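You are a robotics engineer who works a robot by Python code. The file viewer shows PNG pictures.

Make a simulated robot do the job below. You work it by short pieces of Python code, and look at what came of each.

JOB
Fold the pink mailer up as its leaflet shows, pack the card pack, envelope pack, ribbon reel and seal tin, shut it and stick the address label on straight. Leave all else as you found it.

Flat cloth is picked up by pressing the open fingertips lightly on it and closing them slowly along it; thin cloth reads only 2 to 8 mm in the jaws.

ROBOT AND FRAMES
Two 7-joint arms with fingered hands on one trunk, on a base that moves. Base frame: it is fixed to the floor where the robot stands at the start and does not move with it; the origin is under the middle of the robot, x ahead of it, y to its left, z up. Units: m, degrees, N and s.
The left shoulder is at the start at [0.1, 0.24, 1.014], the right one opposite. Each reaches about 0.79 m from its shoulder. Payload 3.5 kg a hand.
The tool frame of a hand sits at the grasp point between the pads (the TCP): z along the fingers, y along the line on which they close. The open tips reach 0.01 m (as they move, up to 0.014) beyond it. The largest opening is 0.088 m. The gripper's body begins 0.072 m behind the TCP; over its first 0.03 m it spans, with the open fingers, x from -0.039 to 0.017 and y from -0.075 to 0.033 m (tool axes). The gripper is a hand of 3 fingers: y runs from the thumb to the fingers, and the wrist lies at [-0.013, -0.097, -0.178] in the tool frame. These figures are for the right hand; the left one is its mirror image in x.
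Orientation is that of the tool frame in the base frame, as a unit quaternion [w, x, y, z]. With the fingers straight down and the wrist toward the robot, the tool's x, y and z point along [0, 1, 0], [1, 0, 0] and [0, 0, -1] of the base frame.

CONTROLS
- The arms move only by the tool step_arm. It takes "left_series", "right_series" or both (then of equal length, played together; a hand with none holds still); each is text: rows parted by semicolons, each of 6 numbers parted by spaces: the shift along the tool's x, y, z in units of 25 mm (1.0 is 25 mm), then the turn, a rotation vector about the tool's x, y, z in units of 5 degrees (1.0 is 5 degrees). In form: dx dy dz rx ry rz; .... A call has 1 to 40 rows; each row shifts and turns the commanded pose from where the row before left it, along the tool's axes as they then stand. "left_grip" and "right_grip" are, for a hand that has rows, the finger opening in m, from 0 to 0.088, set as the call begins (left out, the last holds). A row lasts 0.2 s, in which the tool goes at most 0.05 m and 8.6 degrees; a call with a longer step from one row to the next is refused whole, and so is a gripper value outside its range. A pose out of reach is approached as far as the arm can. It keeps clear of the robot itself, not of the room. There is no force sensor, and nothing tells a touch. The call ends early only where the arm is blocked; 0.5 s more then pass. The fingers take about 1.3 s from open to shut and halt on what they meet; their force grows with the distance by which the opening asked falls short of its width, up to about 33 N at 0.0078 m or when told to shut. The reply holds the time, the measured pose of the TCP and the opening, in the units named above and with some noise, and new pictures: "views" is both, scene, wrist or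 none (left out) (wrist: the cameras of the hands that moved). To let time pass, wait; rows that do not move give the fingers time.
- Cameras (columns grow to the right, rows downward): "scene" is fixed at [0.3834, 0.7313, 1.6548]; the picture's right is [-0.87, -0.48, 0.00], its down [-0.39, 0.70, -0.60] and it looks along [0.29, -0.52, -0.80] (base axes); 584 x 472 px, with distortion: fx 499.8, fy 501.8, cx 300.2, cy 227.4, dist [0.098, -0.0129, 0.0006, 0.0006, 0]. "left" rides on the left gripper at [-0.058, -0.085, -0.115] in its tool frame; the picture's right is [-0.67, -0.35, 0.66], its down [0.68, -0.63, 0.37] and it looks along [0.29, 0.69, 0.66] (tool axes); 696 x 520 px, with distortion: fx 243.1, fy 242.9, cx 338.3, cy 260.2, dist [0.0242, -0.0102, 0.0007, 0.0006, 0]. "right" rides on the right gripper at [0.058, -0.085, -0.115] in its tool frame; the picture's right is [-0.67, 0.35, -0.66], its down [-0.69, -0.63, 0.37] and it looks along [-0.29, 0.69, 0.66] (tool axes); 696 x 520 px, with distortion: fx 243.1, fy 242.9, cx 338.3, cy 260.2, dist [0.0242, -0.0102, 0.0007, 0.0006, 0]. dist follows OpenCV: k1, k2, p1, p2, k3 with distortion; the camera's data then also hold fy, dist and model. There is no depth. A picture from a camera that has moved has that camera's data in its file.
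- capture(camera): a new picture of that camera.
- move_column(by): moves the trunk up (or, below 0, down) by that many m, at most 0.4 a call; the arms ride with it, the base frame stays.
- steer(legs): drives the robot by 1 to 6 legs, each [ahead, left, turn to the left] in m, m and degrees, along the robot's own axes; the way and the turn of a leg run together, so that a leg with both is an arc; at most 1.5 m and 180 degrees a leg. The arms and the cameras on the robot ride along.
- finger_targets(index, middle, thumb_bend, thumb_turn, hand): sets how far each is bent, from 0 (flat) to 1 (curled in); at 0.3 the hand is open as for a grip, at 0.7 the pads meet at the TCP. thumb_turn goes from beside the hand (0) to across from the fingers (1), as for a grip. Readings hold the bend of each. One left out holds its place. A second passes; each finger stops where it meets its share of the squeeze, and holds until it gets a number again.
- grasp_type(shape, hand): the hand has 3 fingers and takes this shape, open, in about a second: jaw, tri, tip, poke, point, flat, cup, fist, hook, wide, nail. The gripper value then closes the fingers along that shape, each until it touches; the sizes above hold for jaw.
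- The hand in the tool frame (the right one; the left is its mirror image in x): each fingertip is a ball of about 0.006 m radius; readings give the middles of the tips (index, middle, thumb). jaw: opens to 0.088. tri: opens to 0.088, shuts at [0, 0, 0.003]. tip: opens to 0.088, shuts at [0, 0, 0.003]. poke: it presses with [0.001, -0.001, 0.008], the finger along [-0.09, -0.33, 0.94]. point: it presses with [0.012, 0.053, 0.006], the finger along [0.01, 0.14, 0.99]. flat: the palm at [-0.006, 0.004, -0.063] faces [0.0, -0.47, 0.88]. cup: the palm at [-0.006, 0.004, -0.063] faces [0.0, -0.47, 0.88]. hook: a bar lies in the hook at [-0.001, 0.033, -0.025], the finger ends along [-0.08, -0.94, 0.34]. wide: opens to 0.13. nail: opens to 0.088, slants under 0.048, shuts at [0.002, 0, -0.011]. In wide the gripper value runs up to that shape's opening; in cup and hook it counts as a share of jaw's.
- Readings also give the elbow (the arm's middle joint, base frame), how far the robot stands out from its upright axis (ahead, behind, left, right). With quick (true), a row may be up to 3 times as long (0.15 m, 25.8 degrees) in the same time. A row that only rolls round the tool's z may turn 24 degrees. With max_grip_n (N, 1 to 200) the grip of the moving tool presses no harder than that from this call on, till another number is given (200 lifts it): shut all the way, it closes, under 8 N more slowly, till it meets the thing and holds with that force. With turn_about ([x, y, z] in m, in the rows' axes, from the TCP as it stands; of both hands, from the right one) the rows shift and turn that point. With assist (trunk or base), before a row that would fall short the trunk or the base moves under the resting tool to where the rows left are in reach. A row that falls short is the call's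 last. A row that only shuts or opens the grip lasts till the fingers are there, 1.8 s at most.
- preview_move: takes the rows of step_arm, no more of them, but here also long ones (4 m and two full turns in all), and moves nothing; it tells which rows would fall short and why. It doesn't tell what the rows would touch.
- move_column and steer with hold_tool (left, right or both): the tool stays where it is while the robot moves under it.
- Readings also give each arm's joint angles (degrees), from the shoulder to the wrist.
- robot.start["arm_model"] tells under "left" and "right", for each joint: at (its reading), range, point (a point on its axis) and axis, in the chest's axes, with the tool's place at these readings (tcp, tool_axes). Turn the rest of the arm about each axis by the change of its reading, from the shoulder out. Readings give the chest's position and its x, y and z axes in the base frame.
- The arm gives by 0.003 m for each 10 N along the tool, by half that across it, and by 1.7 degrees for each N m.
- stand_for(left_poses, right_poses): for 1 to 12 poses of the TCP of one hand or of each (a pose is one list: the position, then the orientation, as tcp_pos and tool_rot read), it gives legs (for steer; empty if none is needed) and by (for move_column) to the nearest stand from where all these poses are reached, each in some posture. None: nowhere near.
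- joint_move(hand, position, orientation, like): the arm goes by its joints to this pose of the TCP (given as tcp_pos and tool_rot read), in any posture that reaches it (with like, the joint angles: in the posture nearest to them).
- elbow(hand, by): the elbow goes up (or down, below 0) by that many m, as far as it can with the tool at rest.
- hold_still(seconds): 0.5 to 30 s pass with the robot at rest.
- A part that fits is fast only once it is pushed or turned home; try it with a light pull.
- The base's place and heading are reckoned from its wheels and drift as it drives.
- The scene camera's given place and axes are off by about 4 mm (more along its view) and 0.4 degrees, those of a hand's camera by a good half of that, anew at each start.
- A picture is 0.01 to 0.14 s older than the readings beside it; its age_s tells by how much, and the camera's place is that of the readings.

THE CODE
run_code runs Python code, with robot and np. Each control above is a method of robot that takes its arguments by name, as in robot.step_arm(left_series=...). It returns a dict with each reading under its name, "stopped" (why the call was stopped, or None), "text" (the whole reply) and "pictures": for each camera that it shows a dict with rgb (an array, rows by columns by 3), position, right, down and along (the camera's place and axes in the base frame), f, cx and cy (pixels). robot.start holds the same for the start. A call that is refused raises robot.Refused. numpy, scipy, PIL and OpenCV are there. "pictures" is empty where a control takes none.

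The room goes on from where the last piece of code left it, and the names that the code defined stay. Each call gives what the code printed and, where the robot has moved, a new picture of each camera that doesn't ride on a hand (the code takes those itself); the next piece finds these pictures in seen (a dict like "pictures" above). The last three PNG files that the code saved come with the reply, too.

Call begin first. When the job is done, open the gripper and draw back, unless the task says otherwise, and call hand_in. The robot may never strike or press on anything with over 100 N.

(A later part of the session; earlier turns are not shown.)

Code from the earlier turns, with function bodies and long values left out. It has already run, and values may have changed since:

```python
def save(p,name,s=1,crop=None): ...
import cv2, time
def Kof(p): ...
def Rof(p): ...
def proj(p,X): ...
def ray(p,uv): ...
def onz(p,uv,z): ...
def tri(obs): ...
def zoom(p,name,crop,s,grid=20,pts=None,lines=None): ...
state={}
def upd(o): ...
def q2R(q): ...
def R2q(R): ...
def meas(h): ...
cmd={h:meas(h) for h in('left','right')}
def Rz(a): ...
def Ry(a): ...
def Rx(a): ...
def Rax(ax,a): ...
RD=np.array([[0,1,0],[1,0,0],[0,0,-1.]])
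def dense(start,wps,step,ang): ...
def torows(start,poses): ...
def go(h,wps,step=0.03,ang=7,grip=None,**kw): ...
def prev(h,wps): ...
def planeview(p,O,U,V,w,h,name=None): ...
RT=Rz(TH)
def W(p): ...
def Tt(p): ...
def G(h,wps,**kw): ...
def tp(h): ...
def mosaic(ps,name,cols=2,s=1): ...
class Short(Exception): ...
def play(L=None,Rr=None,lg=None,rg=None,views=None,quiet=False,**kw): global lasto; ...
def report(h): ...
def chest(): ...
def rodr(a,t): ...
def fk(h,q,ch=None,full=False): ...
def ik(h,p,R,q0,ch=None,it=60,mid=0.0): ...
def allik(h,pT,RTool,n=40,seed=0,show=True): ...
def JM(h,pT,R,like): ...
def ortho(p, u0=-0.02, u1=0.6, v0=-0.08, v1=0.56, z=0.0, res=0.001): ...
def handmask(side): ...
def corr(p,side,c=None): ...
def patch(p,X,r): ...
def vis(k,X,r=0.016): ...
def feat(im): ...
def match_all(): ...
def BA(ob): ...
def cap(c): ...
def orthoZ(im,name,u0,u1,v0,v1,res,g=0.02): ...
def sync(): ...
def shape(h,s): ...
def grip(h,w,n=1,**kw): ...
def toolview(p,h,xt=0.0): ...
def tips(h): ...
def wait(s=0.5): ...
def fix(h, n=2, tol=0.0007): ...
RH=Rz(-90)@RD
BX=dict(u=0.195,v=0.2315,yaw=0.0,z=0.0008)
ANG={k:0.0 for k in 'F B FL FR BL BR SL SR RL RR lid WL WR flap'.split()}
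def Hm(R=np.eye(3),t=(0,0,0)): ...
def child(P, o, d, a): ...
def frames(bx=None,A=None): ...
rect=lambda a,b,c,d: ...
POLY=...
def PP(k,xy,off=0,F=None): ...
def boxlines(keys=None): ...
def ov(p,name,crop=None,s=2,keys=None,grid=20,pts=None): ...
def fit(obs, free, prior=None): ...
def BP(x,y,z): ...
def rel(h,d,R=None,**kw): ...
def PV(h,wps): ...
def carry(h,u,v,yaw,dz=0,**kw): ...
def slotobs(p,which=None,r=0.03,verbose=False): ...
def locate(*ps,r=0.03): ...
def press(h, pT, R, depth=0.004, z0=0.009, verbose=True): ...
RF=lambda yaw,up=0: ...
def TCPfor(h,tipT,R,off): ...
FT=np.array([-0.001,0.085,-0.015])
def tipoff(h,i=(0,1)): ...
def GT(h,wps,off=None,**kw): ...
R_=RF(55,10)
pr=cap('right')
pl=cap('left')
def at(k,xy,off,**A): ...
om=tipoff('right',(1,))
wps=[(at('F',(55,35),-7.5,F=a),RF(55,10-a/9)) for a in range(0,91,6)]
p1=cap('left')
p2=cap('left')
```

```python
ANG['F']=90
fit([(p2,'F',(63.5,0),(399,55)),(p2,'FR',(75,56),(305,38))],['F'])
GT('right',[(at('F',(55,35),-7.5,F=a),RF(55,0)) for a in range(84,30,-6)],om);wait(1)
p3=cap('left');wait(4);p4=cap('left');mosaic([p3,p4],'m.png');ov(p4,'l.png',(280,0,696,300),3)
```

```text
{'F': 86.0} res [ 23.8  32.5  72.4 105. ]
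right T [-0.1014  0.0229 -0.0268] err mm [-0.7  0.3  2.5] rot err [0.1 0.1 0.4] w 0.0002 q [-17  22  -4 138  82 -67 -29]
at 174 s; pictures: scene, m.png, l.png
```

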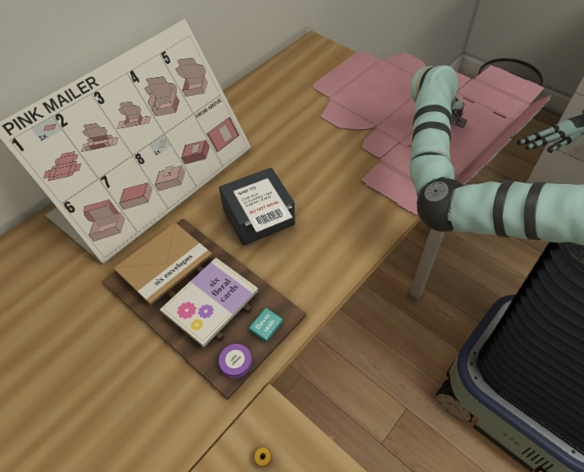

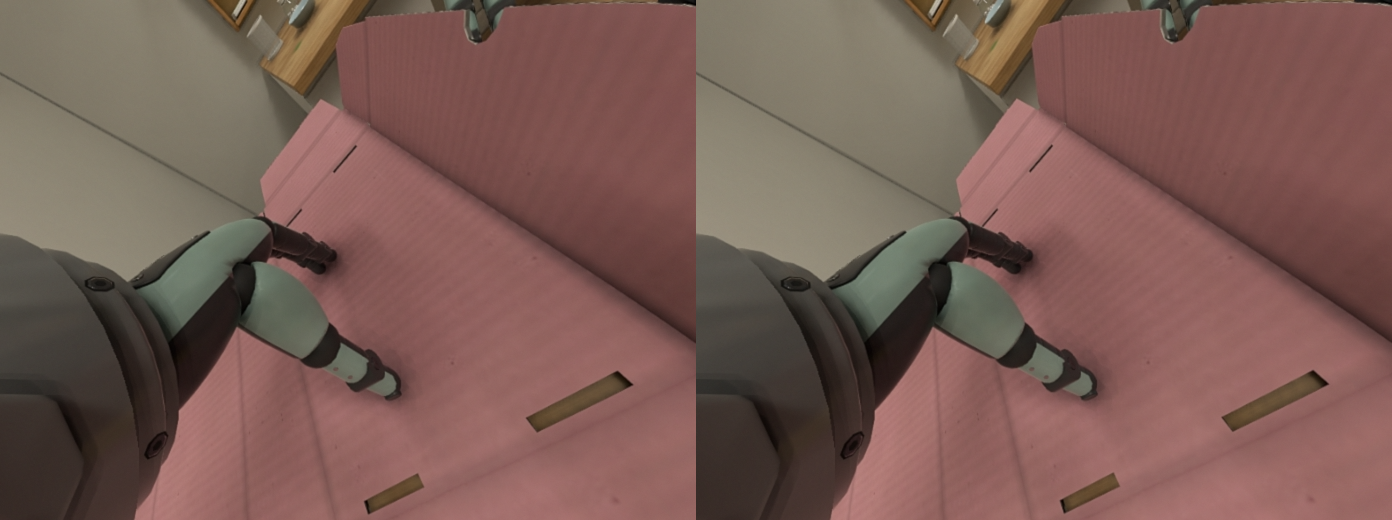

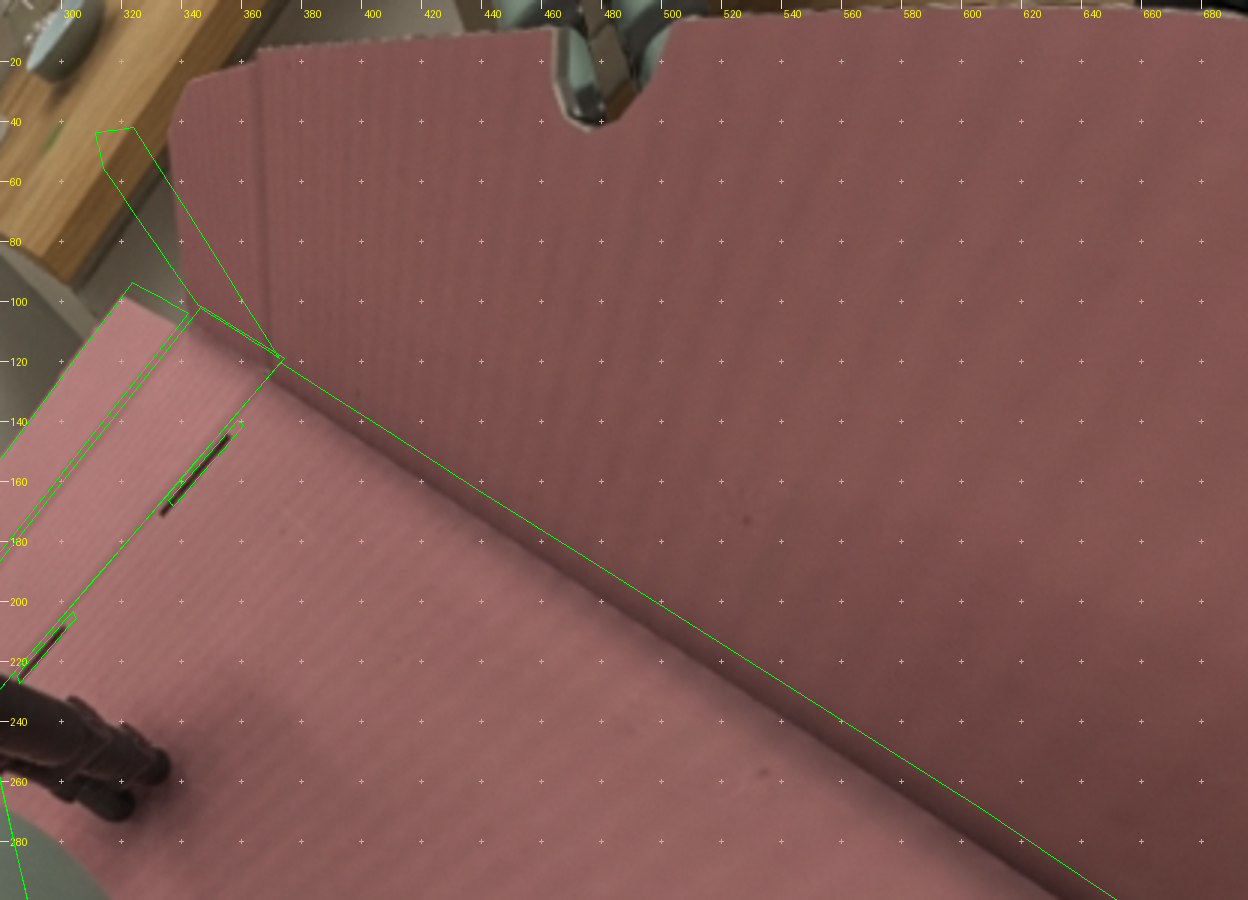

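```python
locate(p4)
fit([(p2,'F',(63.5,0),(399,55)),(p2,'FR',POLY['FR'][3],(305,38))],['F'])
fit([(p4,'F',(63.5,0),(476,43)),(p4,'FR',POLY['FR'][3],(335.5,42)),(p4,'F',(74.5,118.5),(365.5,16))],['F'])
report('left');print(tips('left'))
```

```text
slots [(-42, -115), (-42, 115), (42, -115), (42, 115)]
{'u': 80.5, 'v': 104.8, 'yaw': -2.1} res [ 1.  -0.4  0.2  0.3 -1.1  1.8 -0.1 -0.8]
{'F': 81.0} res [28.5 29.6 17.2 23.3]
{'F': 56.1} res [-0.1 -1.5  0.5  0.8 -1.1 -1.8]
left T [0.0971 0.1311 0.0121] err mm [-0.2 -2.7  3.8] rot err [-0.1 -0.   0. ] w 0.0826 q [ 68  28 -52  83 103 -78 -12]
[[0.0919 0.0819 0.0101]
 [0.1066 0.0812 0.0097]
 [0.0965 0.181  0.0109]]
at 174 s; pictures: none, as the robot has not moved
```

```python
rel('left',(0,0,-0.003));print(tips('left')[:,2])
GT('right',[(at('F',(55,35),-7.5,F=a),RF(55,min(0,(90-a)/2))) for a in range(48,127,6)],om,step=0.01);print(tips('right')[1])
p2=cap('left');report('left');wait(1)
GT('right',[(at('F',(55,35),-7.5,F=a),RF(55,min(0,(90-a)/2))) for a in range(120,60,-6)],om);wait(1)
p4=cap('left');locate(p4);mosaic([p2,p4],'m.png')
```

```text
left T [0.0971 0.1341 0.0113] err mm [-0.2  0.2  6. ] rot err [-0.7 -0.3  0.1] w 0.0826 q [ 67  28 -51  84 103 -78 -12]
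[0.0097 0.0082 0.0096]
right T [-0.0319  0.0083  0.0192] err mm [-2.   0.1  1.4] rot err [ 0.1 -0.   0.6] w 0.0002 q [ 12  36  -8 136  82 -91  13]
[0.0248 0.0745 0.0546]
left T [0.0984 0.1317 0.0114] err mm [ 1.1 -2.1  6.1] rot err [-0.9 -0.3  0.3] w 0.0874 q [ 67  28 -51  84 102 -77 -12]
right T [-0.0781  0.0216 -0.0077] err mm [-0.8 -0.1  0.6] rot err [-0.4  0.2 -0. ] w 0.0002 q [-11  24  -4 138  81 -69 -21]
slots [(-42, -115), (-42, 115), (42, -115), (42, 115)]
{'u': 80.1, 'v': 105.1, 'yaw': -2.2} res [ 1.2 -0.4 -0.1  0.5 -1.1  1.8  0.4 -0.9]
at 183 s; pictures: scene, m.png
```

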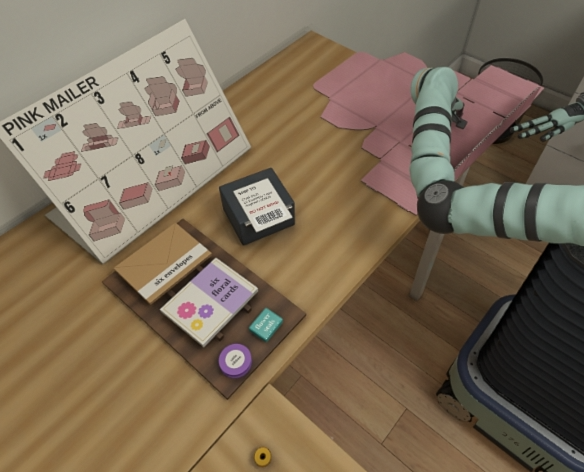

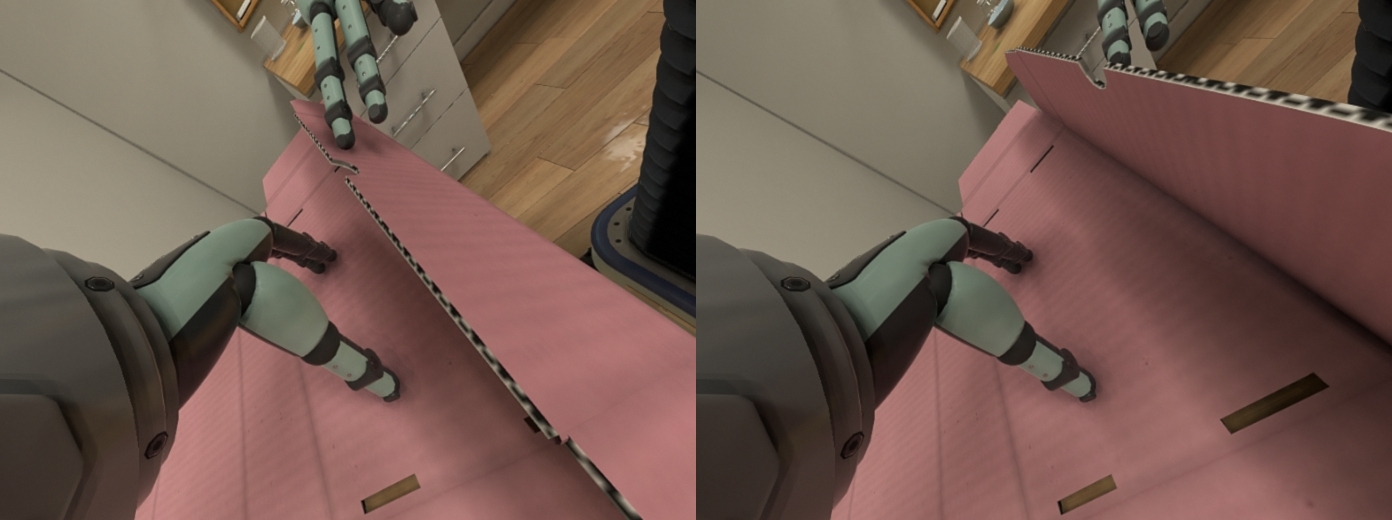

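```python
ANG['F']=120
fit([(p2,'F',(63.5,0),(357,171)),(p2,'F',(74.5,-11),(347,181)),(p2,'F',(74.5,-118.5),(555,438))],['F'])
ANG['F']=85
fit([(p4,'F',(63.5,0),(406,86)),(p4,'F',(74.5,-11),(411,66)),(p4,'F',(74.5,11),(384,61))],['F'])
ov(p4,'l.png',(280,0,696,300),3)
```

```text
{'F': 124.2} res [ 1.2 -0.2 -1.1 -2.4  0.2  3.7]
{'F': 86.5} res [ 0.5 -0.1 -2.3 -1.2 -0.8 -1.3]
at 183 s; pictures: l.png
```

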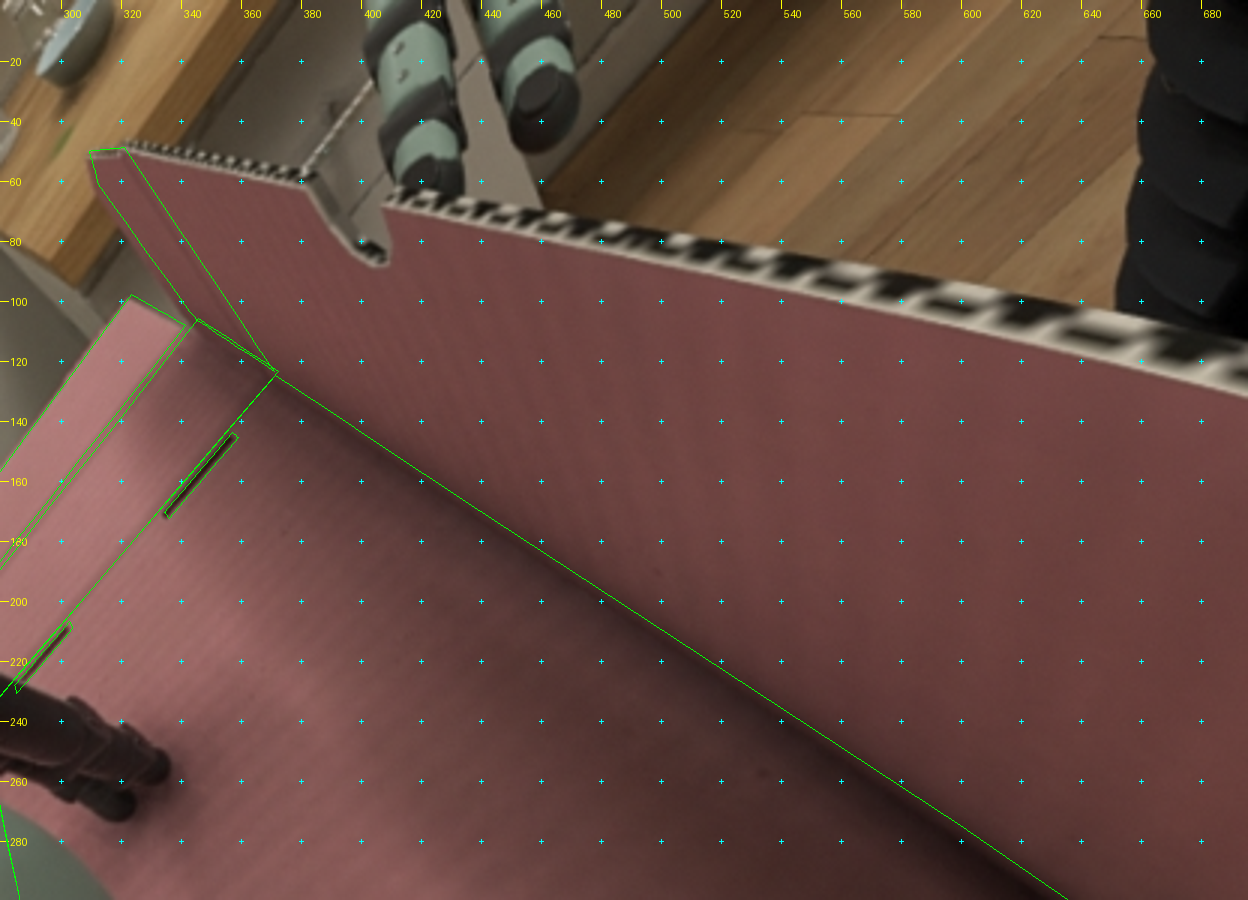

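```python
GT('right',[(at('F',(55,35),-7.5,F=a),RF(55,min(0,(90-a)/2))) for a in list(range(72,127,6))+[128,130]],om,step=0.01);print(tips('right')[1])
wait(0.5)
GT('right',[(at('F',(55,35),-7.5,F=a),RF(55,min(0,(90-a)/2))) for a in range(120,50,-6)],om);wait(1)
p4=cap('left');locate(p4);ov(p4,'l.png',(280,0,696,300),3)
for yaw in (45,60,75,90):
  for tip in [at('WR',(10,-45),-10),at('B',(60,-90),-7.5,B=128)]:
    r_=allik('right',TCPfor('right',tip,RF(yaw,10),om),RF(yaw,10),show=False)
    print(yaw,tip,len(r_),[np.round(q).astype(int).tolist() for q in r_ if q[5]<0 and q[4]>0][:3])
```

```text
right T [-0.0298  0.0082  0.021 ] err mm [-2.1  0.6  2.2] rot err [ 0.1 -0.1  0.6] w 0.0002 q [ 14  38 -10 136  83 -93  17]
[0.025  0.0738 0.0492]
right T [-0.0892  0.0223 -0.0145] err mm [-2.3 -0.2  0.9] rot err [-0.3  0.1  0.1] w 0.0002 q [-14  24  -4 138  81 -68 -24]
slots [(-42, -115), (-42, 115), (42, -115), (42, 115)]
{'u': 79.6, 'v': 104.3, 'yaw': -2.2} res [ 1.  -0.5  0.4  0.2 -1.4  1.6 -0.5 -0.7]
45 [ 0.1843 -0.0203 -0.0092] 10 [[22, 3, 26, 86, 91, -81, -53], [17, 30, -6, 85, 108, -46, -60], [46, -18, 72, 87, 77, -115, -57]]
45 [0.1245 0.0125 0.0527] 12 [[10, 5, 15, 110, 88, -77, -36], [18, 60, -33, 111, 91, -8, -35], [9, 38, -10, 110, 89, -38, -35]]
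60 [ 0.1843 -0.0203 -0.0092] 9 [[34, 6, 37, 69, 100, -105, -55], [28, 25, 6, 68, 119, -78, -63], [59, -7, 89, 69, 74, -138, -57]]
60 [0.1245 0.0125 0.0527] 9 [[20, 7, 22, 98, 105, -99, -38], [16, 35, -4, 97, 115, -62, -49]]
75 [ 0.1843 -0.0203 -0.0092] 8 [[50, 14, 47, 41, 99, -124, -60], [44, 24, 14, 41, 123, -106, -66], [66, 8, 99, 42, 56, -140, -67]]
75 [0.1245 0.0125 0.0527] 9 [[30, 15, 20, 81, 120, -113, -40], [28, 44, -15, 81, 140, -74, -62]]
90 [ 0.1843 -0.0203 -0.0092] 0 []
90 [0.1245 0.0125 0.0527] 7 [[40, 29, 1, 60, 140, -116, -50]]
at 190 s; pictures: scene, l.png
```

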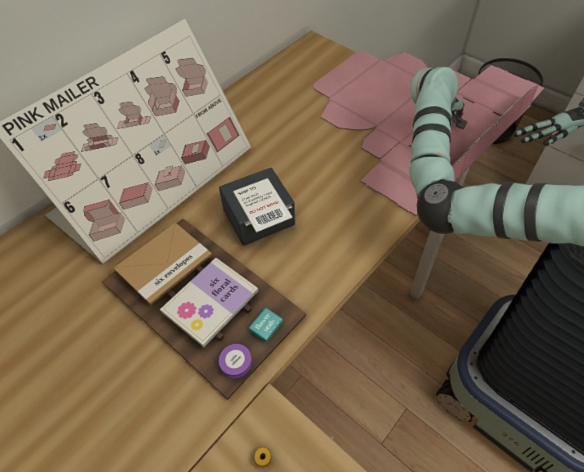

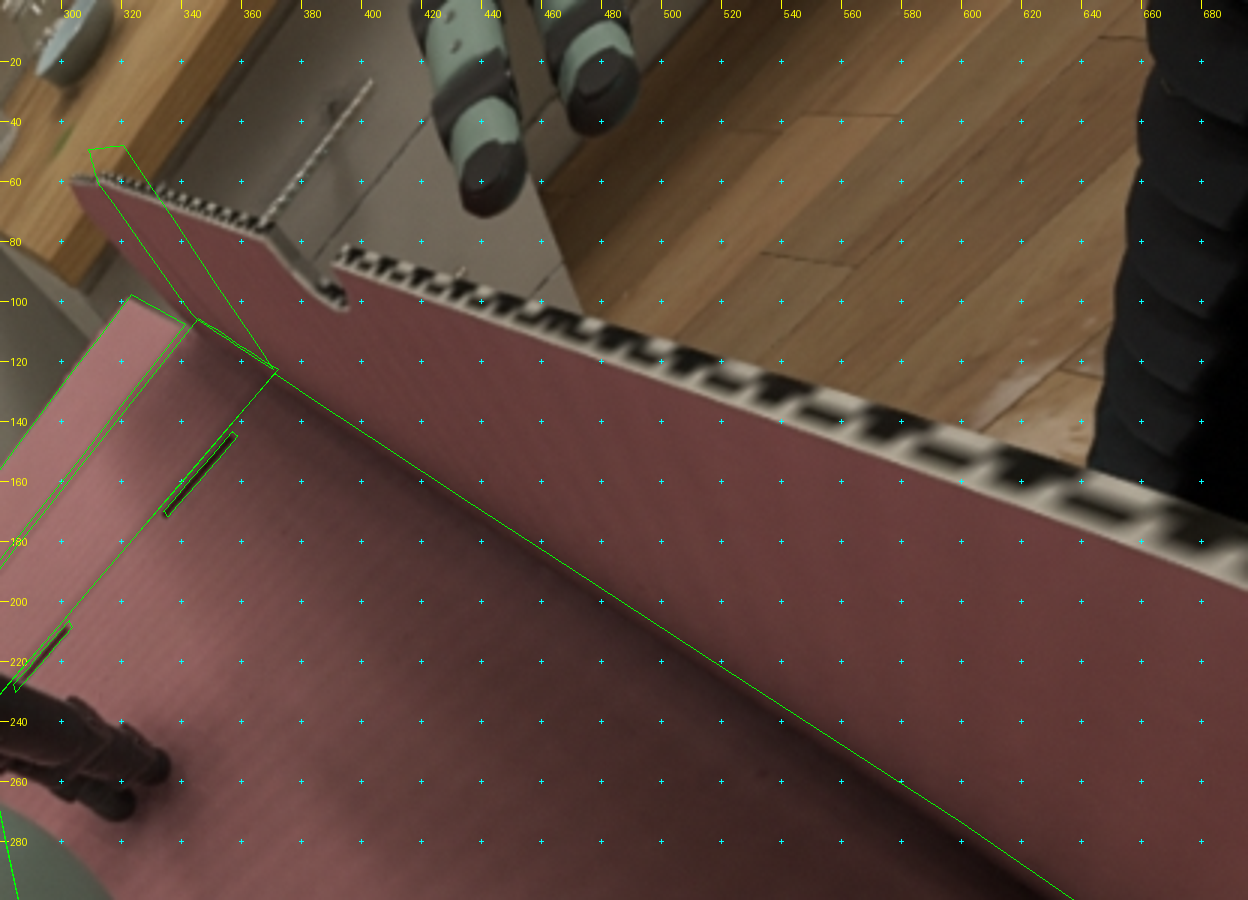

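```python
fit([(p4,'F',(63.5,0),(393,101)),(p4,'F',(74.5,-11),(392,85)),(p4,'F',(74.5,11),(368,77))],['F'])
wait(20);p5=cap('left');zoom(p5,'l.png',(280,30,480,160),5)
```

```text
{'F': 93.4} res [-0.2 -1.2 -1.9 -0.6 -0.1 -0.2]
at 210 s; pictures: scene, l.png
```

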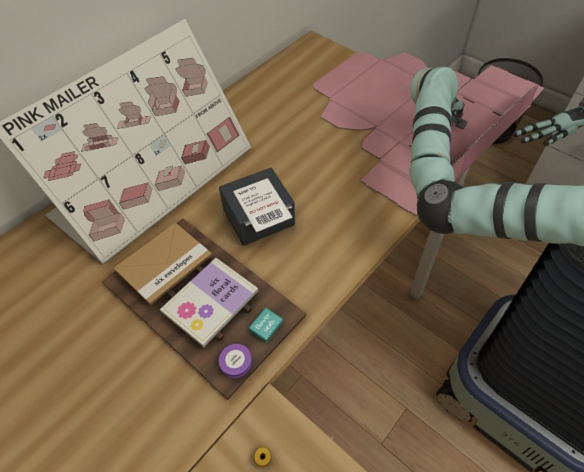

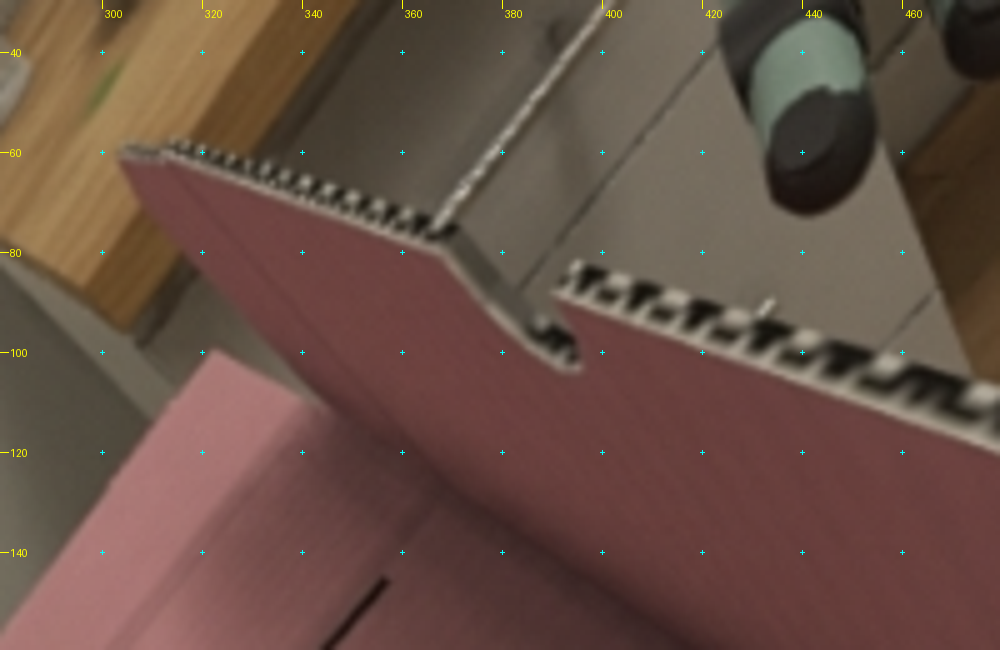

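```python
R2=RF(55,-50)
wps=[(at('F',(100,45),-40,F=90),RF(55,-20)),(at('F',(100,45),16,F=90),R2),(at('F',(62,45),16,F=90),R2)]
GT('right',wps,om,dry=True);GT('right',wps,om);fix('right',1)
GT('right',[(at('F',(62,45),7.5,F=a),R2) for a in list(range(90,57,-6))+[56]],om,step=0.01);print(tips('right')[1],at('F',(62,45),7.5,F=56))
p2=cap('left')
GT('right',[(at('F',(62,45),7.5,F=a),R2) for a in range(60,103,6)],om,step=0.01);wait(.5)
p4=cap('left');locate(p4);zoom(p4,'l.png',(280,30,480,160),5);save(p2,'m.png',1.5)
```

```text
right hand would fall short: row 2, 3, 4, 6 (row 2: joint 4 at its end (1 is at the shoulder); short by 0.019 m and 4.0 degrees; another posture of the arm reaches the last pose; with assist the robot looks for a place from which the rows are in reach)
right fingertips at the last pose, as now bent (base frame): [[0.411, -0.273, 0.887], [0.431, -0.279, 0.883], [0.38, -0.268, 0.92]]
!! None ['right hand out of reach, approached as far as the arm can: row 2 (row 2: joint 4 at its end (1 is at the shoulder); short by 0.02 m and 4.0 degrees)']
right T [-0.0925  0.0176  0.0103] err mm [-48.6  22.6 -70. ] rot err [ 36.2 -25.3   0.2] w 0.0002 q [-10  21   0 144  82 -84  -9]
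Traceback (most recent call last):
  File "code40", line 4, in <module>
    GT('right',wps,om,dry=True);GT('right',wps,om);fix('right',1)
                                ~~^^^^^^^^^^^^^^^^
  File "code32", line 13, in GT
    return play(L=P,lg=g,**kw) if h=='left' else play(Rr=P,rg=g,**kw)
                                                 ~~~~^^^^^^^^^^^^^^^^
  File "code12", line 26, in play
    raise Short(str(bad))
Short: ['right hand out of reach, approached as far as the arm can: row 2 (row 2: joint 4 at its end (1 is at the shoulder); short by 0.02 m and 4.0 degrees)']
at 211 s; pictures: scene
```

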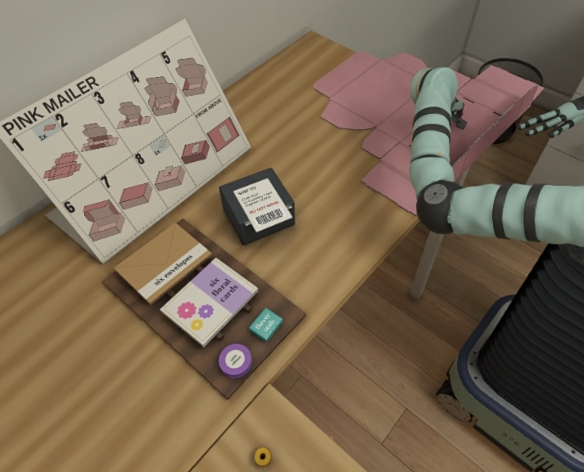

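```python
def check(h,P):
    k=max(1,int(np.ceil(len(P)/39)));Q=P[k-1::k]+([P[-1]] if len(P)%k else [])
    o=robot.preview_move(**{h+'_series':torows(cmd[h],Q)})
    if 'every row is in reach' not in o['text']: print(o['text']); return False
    return True
def go(h,wps,step=0.03,ang=7,grip=None,chk=True,**kw):
    P=dense(cmd[h],wps,step,ang)
    if chk and len(P)>2 and not check(h,P): raise Short('preview')
    return play(L=P,lg=grip,**kw) if h=='left' else play(Rr=P,rg=grip,**kw)
def TP(h,wps,off,step=0.02,ang=5):
    p,R=cmd[h];return [(a-b@off,b) for a,b in dense((p+R@off,R),[(W(a),RT@b) for a,b in wps],step,ang)]
def GT(h,wps,off=None,step=0.02,ang=5,dry=False,grip=None,chk=True,**kw):
    P=TP(h,wps,tipoff(h) if off is None else np.array(off),step,ang)
    if dry: ok=check(h,P);print('ok' if ok else 'NOT ok');return ok
    if chk and not check(h,P): raise Short('preview')
    return play(L=P,lg=grip,**kw) if h=='left' else play(Rr=P,rg=grip,**kw)
R2=RF(70,-50)
print(tips('right'))
wps=[(at('F',(65,50),-40,F=90),RF(75,-5)),(at('F',(80,50),-35,F=90),RF(80,-35)),(at('F',(100,50),-20,F=90),RF(75,-50)),(at('F',(100,50),16,F=90),R2),(at('F',(62,50),16,F=90),R2)]
arc=[(at('F',(62,50),7.5,F=a),R2) for a in list(range(90,57,-6))+[56]]
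if GT('right',wps+arc,om,dry=True):
    GT('right',wps,om);fix('right',1)
    GT('right',arc,om,step=0.01);print(tips('right')[1],arc[-1][0])
    p2=cap('left')
    GT('right',[(at('F',(62,50),7.5,F=a),R2) for a in range(60,103,6)],om,step=0.01);wait(.5)
    p4=cap('left');locate(p4);zoom(p4,'l.png',(280,30,480,160),5);save(p2,'m.png',1.5)
```

```text
[[-0.0619  0.0767  0.0562]
 [-0.0416  0.0755  0.0598]
 [-0.1035  0.0606  0.0646]]
ok
right T [-0.0224 -0.0232  0.0787] err mm [ 2.5 -0.3 -1.6] rot err [0.1 0.3 0.1] w 0.0002 q [  53   60  -35  128  117 -113   36]
right T [-0.0249 -0.0227  0.0822] err mm [-0.1  0.2  1.9] rot err [-0.1  0.3  0.1] w 0.0002 q [  54   60  -35  128  117 -113   37]
right T [-0.0702 -0.0227  0.0759] err mm [-0.9 -1.5  2. ] rot err [ 0.2 -0.1 -0.3] w 0.0002 q [  50   63  -35  138  115 -111   43]
[-0.0298  0.0577  0.0586] [-0.0302  0.0585  0.0564]
right T [-0.0247 -0.0238  0.0781] err mm [-4.1 -0.7  0.7] rot err [0.2 0.1 0.1] w 0.0002 q [  53   60  -35  128  117 -113   36]
slots [(-42, -115), (-42, 115), (42, -115), (42, 115)]
{'u': 78.2, 'v': 103.7, 'yaw': -2.2} res [ 1.7  0.2 -0.1  0.4 -0.6  2.2  0.3 -1. ]
at 221 s; pictures: scene, l.png, m.png
```

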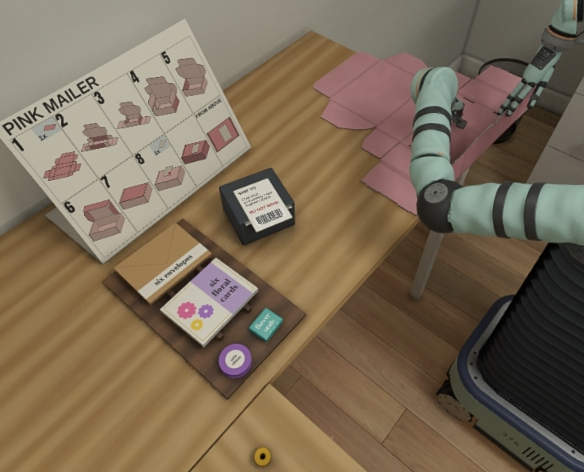

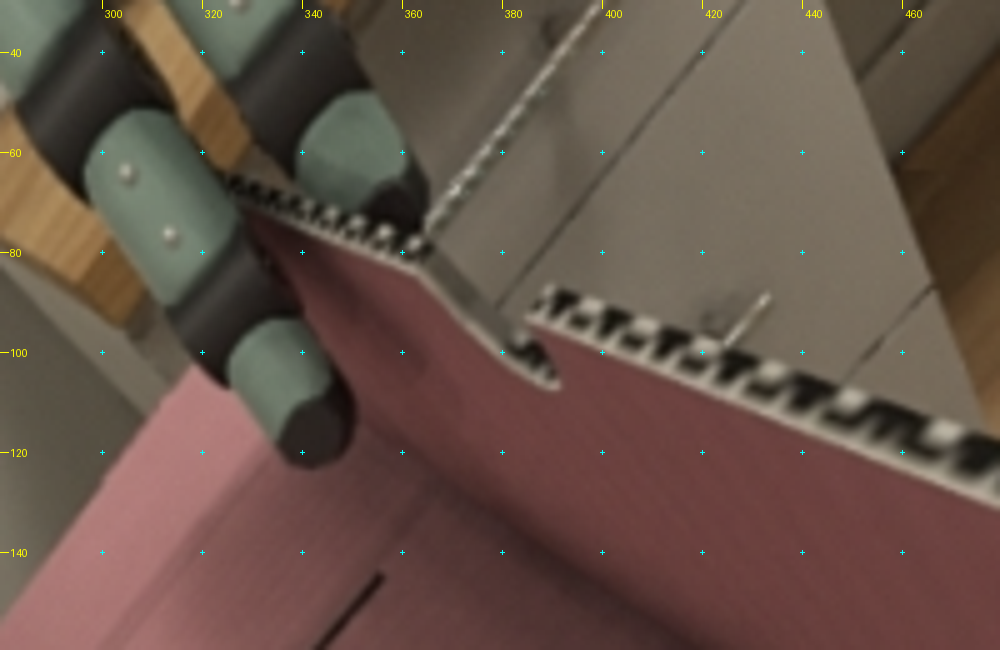

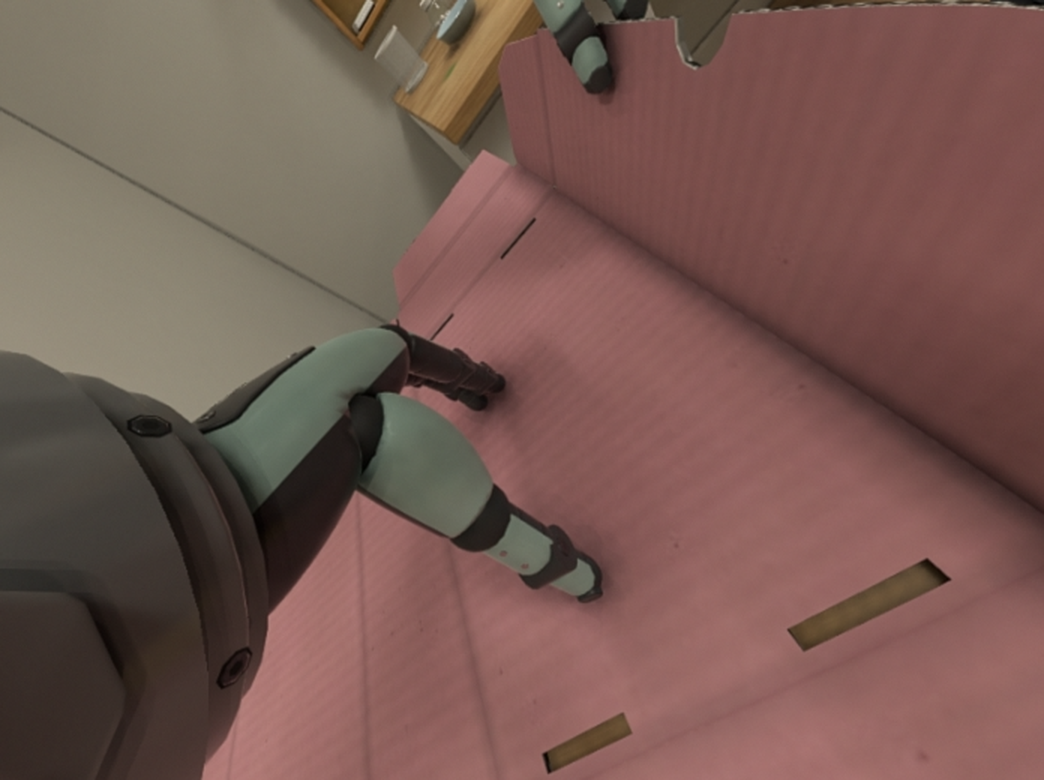

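```python
ANG['F']=60
fit([(p2,'F',(63.5,0),(464,46)),(p2,'F',(74.5,-11),(487,9)),(p2,'F',(74.5,11),(450,12))],['F']);a2=ANG['F']
tgt=56-(a2-52)
GT('right',[(at('F',(62,50),7.5,F=a),R2) for a in list(range(96,57,-6))+[tgt]],om,step=0.01);p2=cap('left')
GT('right',[(at('F',(62,50),8.5,F=a),R2) for a in range(54,91,6)]+[(at('F',(105,50),9,F=90),R2)],om,step=0.01);wait(.5)
p4=cap('left');locate(p4);zoom(p4,'l.png',(280,30,480,160),5);zoom(p2,'m.png',(380,0,580,130),5)
```

```text
{'F': 61.7} res [-1.4 -3.5 -1.2 -3.8 -1.9 -3.5]
right T [-0.0802 -0.021   0.0682] err mm [-0.7  0.5 -0.2] rot err [ 0.1  0.1 -0.3] w 0.0001 q [  48   63  -35  140  114 -111   44]
right T [-0.0341 -0.0245  0.1234] err mm [-0.9 -1.2  0.1] rot err [-0.   0.1  0.1] w 0.0805 q [  60   64  -35  130  126 -114   41]
slots [(-42, -115), (-42, 115), (42, -115), (42, 115)]
{'u': 78.8, 'v': 103.8, 'yaw': -2.2} res [ 1.1 -0.4  0.2  0.3 -1.1  1.8 -0.1 -0.9]
at 227 s; pictures: scene, l.png, m.png
```

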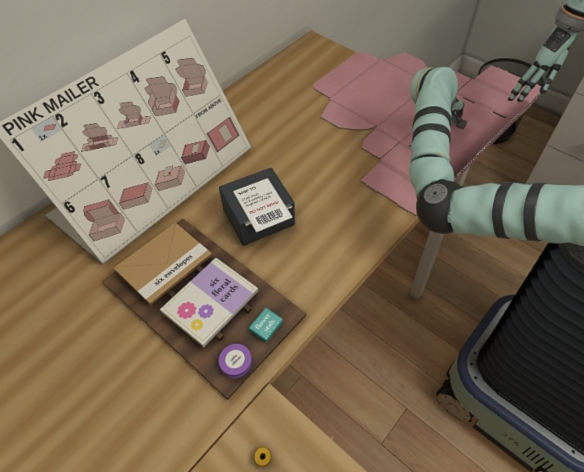

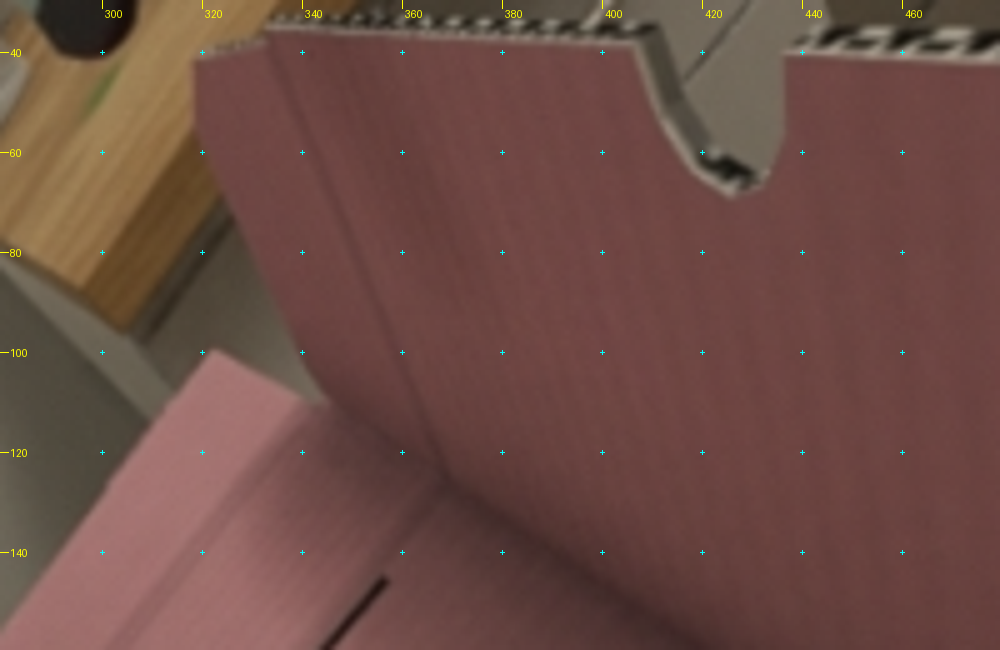

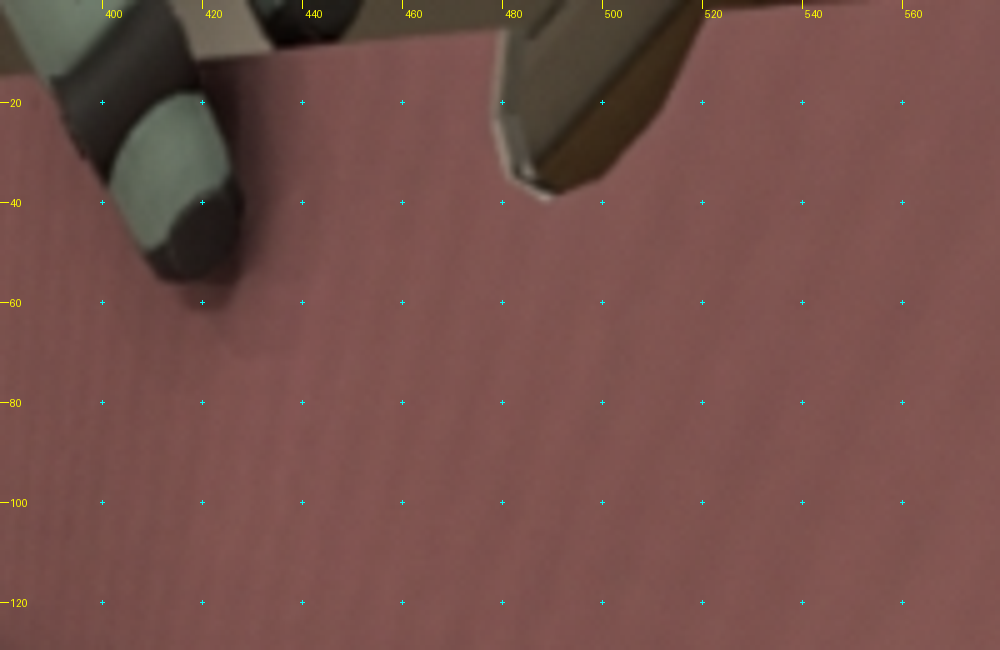

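```python
ANG['F']=50
fit([(p2,'F',(63.5,0),(490,39)),(p2,'F',(74.5,11),(481,6))],['F'])
ANG['F']=80
fit([(p4,'F',(63.5,0),(426,66)),(p4,'F',(74.5,-11),(437,38)),(p4,'F',(74.5,11),(409,36))],['F'])
print(state['right_bend'],state['right_fingertips'])
```

```text
{'F': 49.3} res [ 0.  -2.  -0.5 -3.6]
{'F': 76.6} res [ 1.  -0.1 -0.1 -1.2 -2.2 -0.3]
[0.0, 0.0, 0.32, 0.0] [[0.0093, 0.0808, -0.0209], [-0.0087, 0.0893, -0.0163], [0.0336, 0.0474, -0.0393]]
at 227 s; pictures: none, as the robot has not moved
```

```python
from scipy.ndimage import map_coordinates
def gmag(p,s=1.2):
    lab=cv2.cvtColor(p['rgb'],cv2.COLOR_RGB2LAB).astype('f4');lab[...,1:]*=2
    g=np.sqrt((cv2.Sobel(lab,cv2.CV_32F,1,0)**2+cv2.Sobel(lab,cv2.CV_32F,0,1)**2).sum(2))
    return cv2.GaussianBlur(np.minimum(g,120),(0,0),s)
def scan(ps,key,edges,rng,step=0.5,setit=True):
    # edges: list of (panel, xy0, xy1); finds the angle at which they lie on picture edges
    ps=ps if isinstance(ps,list) else [ps];gs=[gmag(p) for p in ps];As=np.arange(rng[0],rng[1]+1e-6,step);sc=[]
    for a in As:
        A=dict(ANG);A[key]=a;F=frames(BX,A);X=W(np.concatenate([PP(k,np.linspace(e0,e1,25),F=F) for k,e0,e1 in edges]));t=0
        for p,g in zip(ps,gs):
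            d=X-p['position'];ok=d@p['along']/np.linalg.norm(d,axis=1)>0.45;uv=proj(p,X)
            t+=(map_coordinates(g,[uv[:,1],uv[:,0]],order=1,cval=0)*ok).mean()
        sc.append(t)
    sc=np.array(sc);i=sc.argmax();far=sc[np.abs(As-As[i])>4]
    print(key,'=',As[i],'score %.0f next %.0f'%(sc[i],far.max() if len(far) else 0))
    if setit: ANG[key]=float(As[i])
    return As[i]
EF=[('F',(74.5,-60),(74.5,-12)),('F',(74.5,12),(74.5,118))]
scan(p5,'F',EF,(60,130));scan(p4,'F',EF,(60,130))
R3=RF(70,-25)
GT('right',[(at('F',(100,45),-30,F=85),RF(72,-45)),(at('F',(70,45),-22,F=77),RF(75,-30)),(at('F',(55,45),-14,F=77),RF(70,-20))],om)
om=tipoff('right',(1,))
GT('right',[(at('F',(55,45),-7.5,F=a),R3) for a in range(78,121,6)],om,step=0.01)
ac=120
for i in range(4):
    p2=cap('left');a=scan(p2,'F',EF,(105,135))
    if a>123.6: break
    ac+=min(4,124.7-a);GT('right',[(at('F',(55,45),-7.5,F=ac),R3)],om,quiet=True)
GT('right',[(at('F',(55,45),-7.5,F=a),R3) for a in range(120,70,-6)],om,step=0.01)
p4=cap('left');locate(p4);scan(p4,'F',EF,(60,130));mosaic([p2,p4],'m.png')
```

```text
F = 94.0 score 113 next 40
F = 77.0 score 110 next 35
right T [-0.0665 -0.0138  0.0238] err mm [-0.2  0.3  1.5] rot err [ 0.2 -0.1 -0. ] w 0.0805 q [ 10  47  -6 137  99 -89   1]
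right T [-0.0223 -0.0187  0.0342] err mm [-2.5  0.3  3. ] rot err [ 0.2 -0.4  0.4] w 0.0805 q [ 22  49 -11 129 102 -94   5]
F = 116.0 score 110 next 60
F = 120.0 score 108 next 66
F = 124.0 score 106 next 62
right T [-0.0656 -0.0192  0.0308] err mm [-0.7 -1.9  1. ] rot err [ 0.1 -0.1  0. ] w 0.0805 q [ 14  51  -9 137 100 -92   8]
slots [(-42, -115), (-42, 115), (42, -115), (42, 115)]
{'u': 79.0, 'v': 105.7, 'yaw': -2.4} res [ 1.3 -0.4  0.2  0.3 -1.1  1.9 -0.1 -0.8]
F = 86.0 score 113 next 41
at 235 s; pictures: scene, m.png
```

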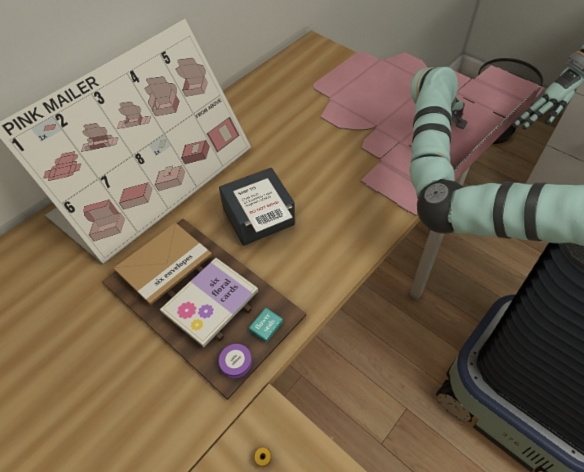

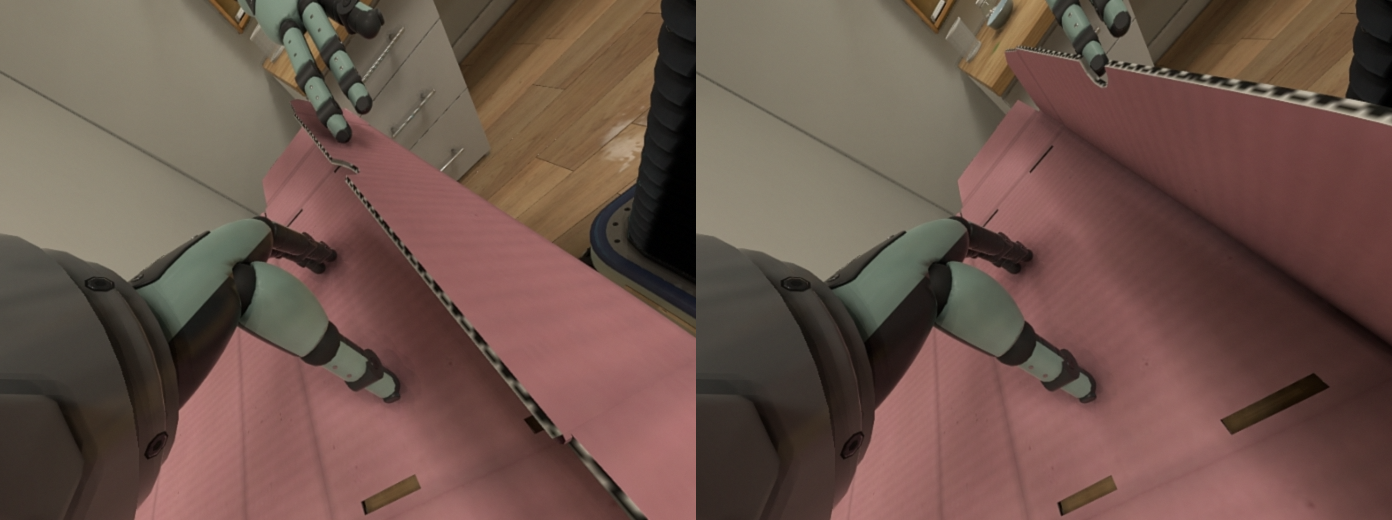

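```python
GT('right',[(at('F',(55,45),-7.5,F=a),R3) for a in list(range(78,121,6))+[124]],om,step=0.01)
ac=124
for i in range(4):
    p2=cap('left');a=scan(p2,'F',EF,(105,135))
    if a>125.4: break
    ac+=min(3,126.2-a);GT('right',[(at('F',(55,45),-7.5,F=ac),R3)],om,quiet=True)
GT('right',[(at('F',(55,45),-7.5,F=a),R3) for a in range(120,70,-6)],om,step=0.01)
p4=cap('left');locate(p4);scan(p4,'F',EF,(60,130))
GT('right',[((-0.05,-0.02,0.08),RF(80,-30)),((-0.03,-0.13,0.12),RF(80,-35)),((0.12,-0.20,0.13),RF(80,-30))],om)
rel('left',(0,0,0.04),step=0.01);G('left',[((0.12,0.28,0.16),RH)])
pA=cap('left');locate(pA);BXA=dict(BX)
o=upd(robot.steer(legs=[[0.085,-0.04,0]]));print(o['stopped'],state['robot x, y, heading'],state['stands out']);sync()
pB=cap('left');locate(pB);print(BXA,BX);ov(pB,'l.png')
```

```text
right T [-0.0186 -0.017   0.0309] err mm [-2.4 -0.   1.3] rot err [ 0.1 -0.1  0.5] w 0.0805 q [ 23  49 -12 128 102 -94   5]
F = 120.5 score 108 next 64
F = 124.0 score 105 next 65
F = 127.5 score 103 next 63
right T [-0.0674 -0.0155  0.0297] err mm [-2.6 -0.5 -0.1] rot err [ 0.1  0.  -0.1] w 0.0805 q [ 15  51 -10 138  99 -92   8]
slots [(-42, -115), (-42, 115), (42, -115), (42, 115)]
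{'u': 79.0, 'v': 105.7, 'yaw': -2.3} res [ 1.2 -0.4  0.2  0.3 -1.2  1.9 -0.  -0.9]
F = 92.0 score 113 next 38
right T [ 0.0945 -0.2884  0.1186] err mm [-1.3 -1.4  1.8] rot err [-0.2  0.1 -0.2] w 0.0805 q [  46   70  -11   69  146 -124  -32]
left T [0.0962 0.1335 0.047 ] err mm [-1.1 -0.4  1.7] rot err [ 0.2 -0.1  0. ] w 0.0826 q [ 71  31 -51  87 106 -81  -6]
left T [0.1195 0.2776 0.1617] err mm [-0.5 -2.4  1.7] rot err [0.1 0.  0. ] w 0.0826 q [ 76  52 -42  90 132 -96 -10]
slots [(-42, -115), (-42, 115), (42, -115), (42, 115)]
{'u': 79.7, 'v': 104.9, 'yaw': -1.9} res [ 0.3  0.3 -0.1 -0.1  0.1  0.1  0.  -0.1]
None [0.1109, -0.1556, -11.6] [0.594, 0.25, 0.476, 0.598]
slots [(-42, -115), (-42, 115), (42, -115), (42, 115)]
{'u': 79.0, 'v': 103.8, 'yaw': -1.9} res [ 0.4  0.3 -0.2 -0.1  0.2  0.2  0.1 -0.1]
{'u': 0.07972633209728046, 'v': 0.10487057863357234, 'yaw': -1.9464889395751357, 'z': 0.0008} {'u': 0.07897807359545603, 'v': 0.10377102635096642, 'yaw': -1.9032961484032949, 'z': 0.0008}
at 250 s; pictures: scene, l.png
```

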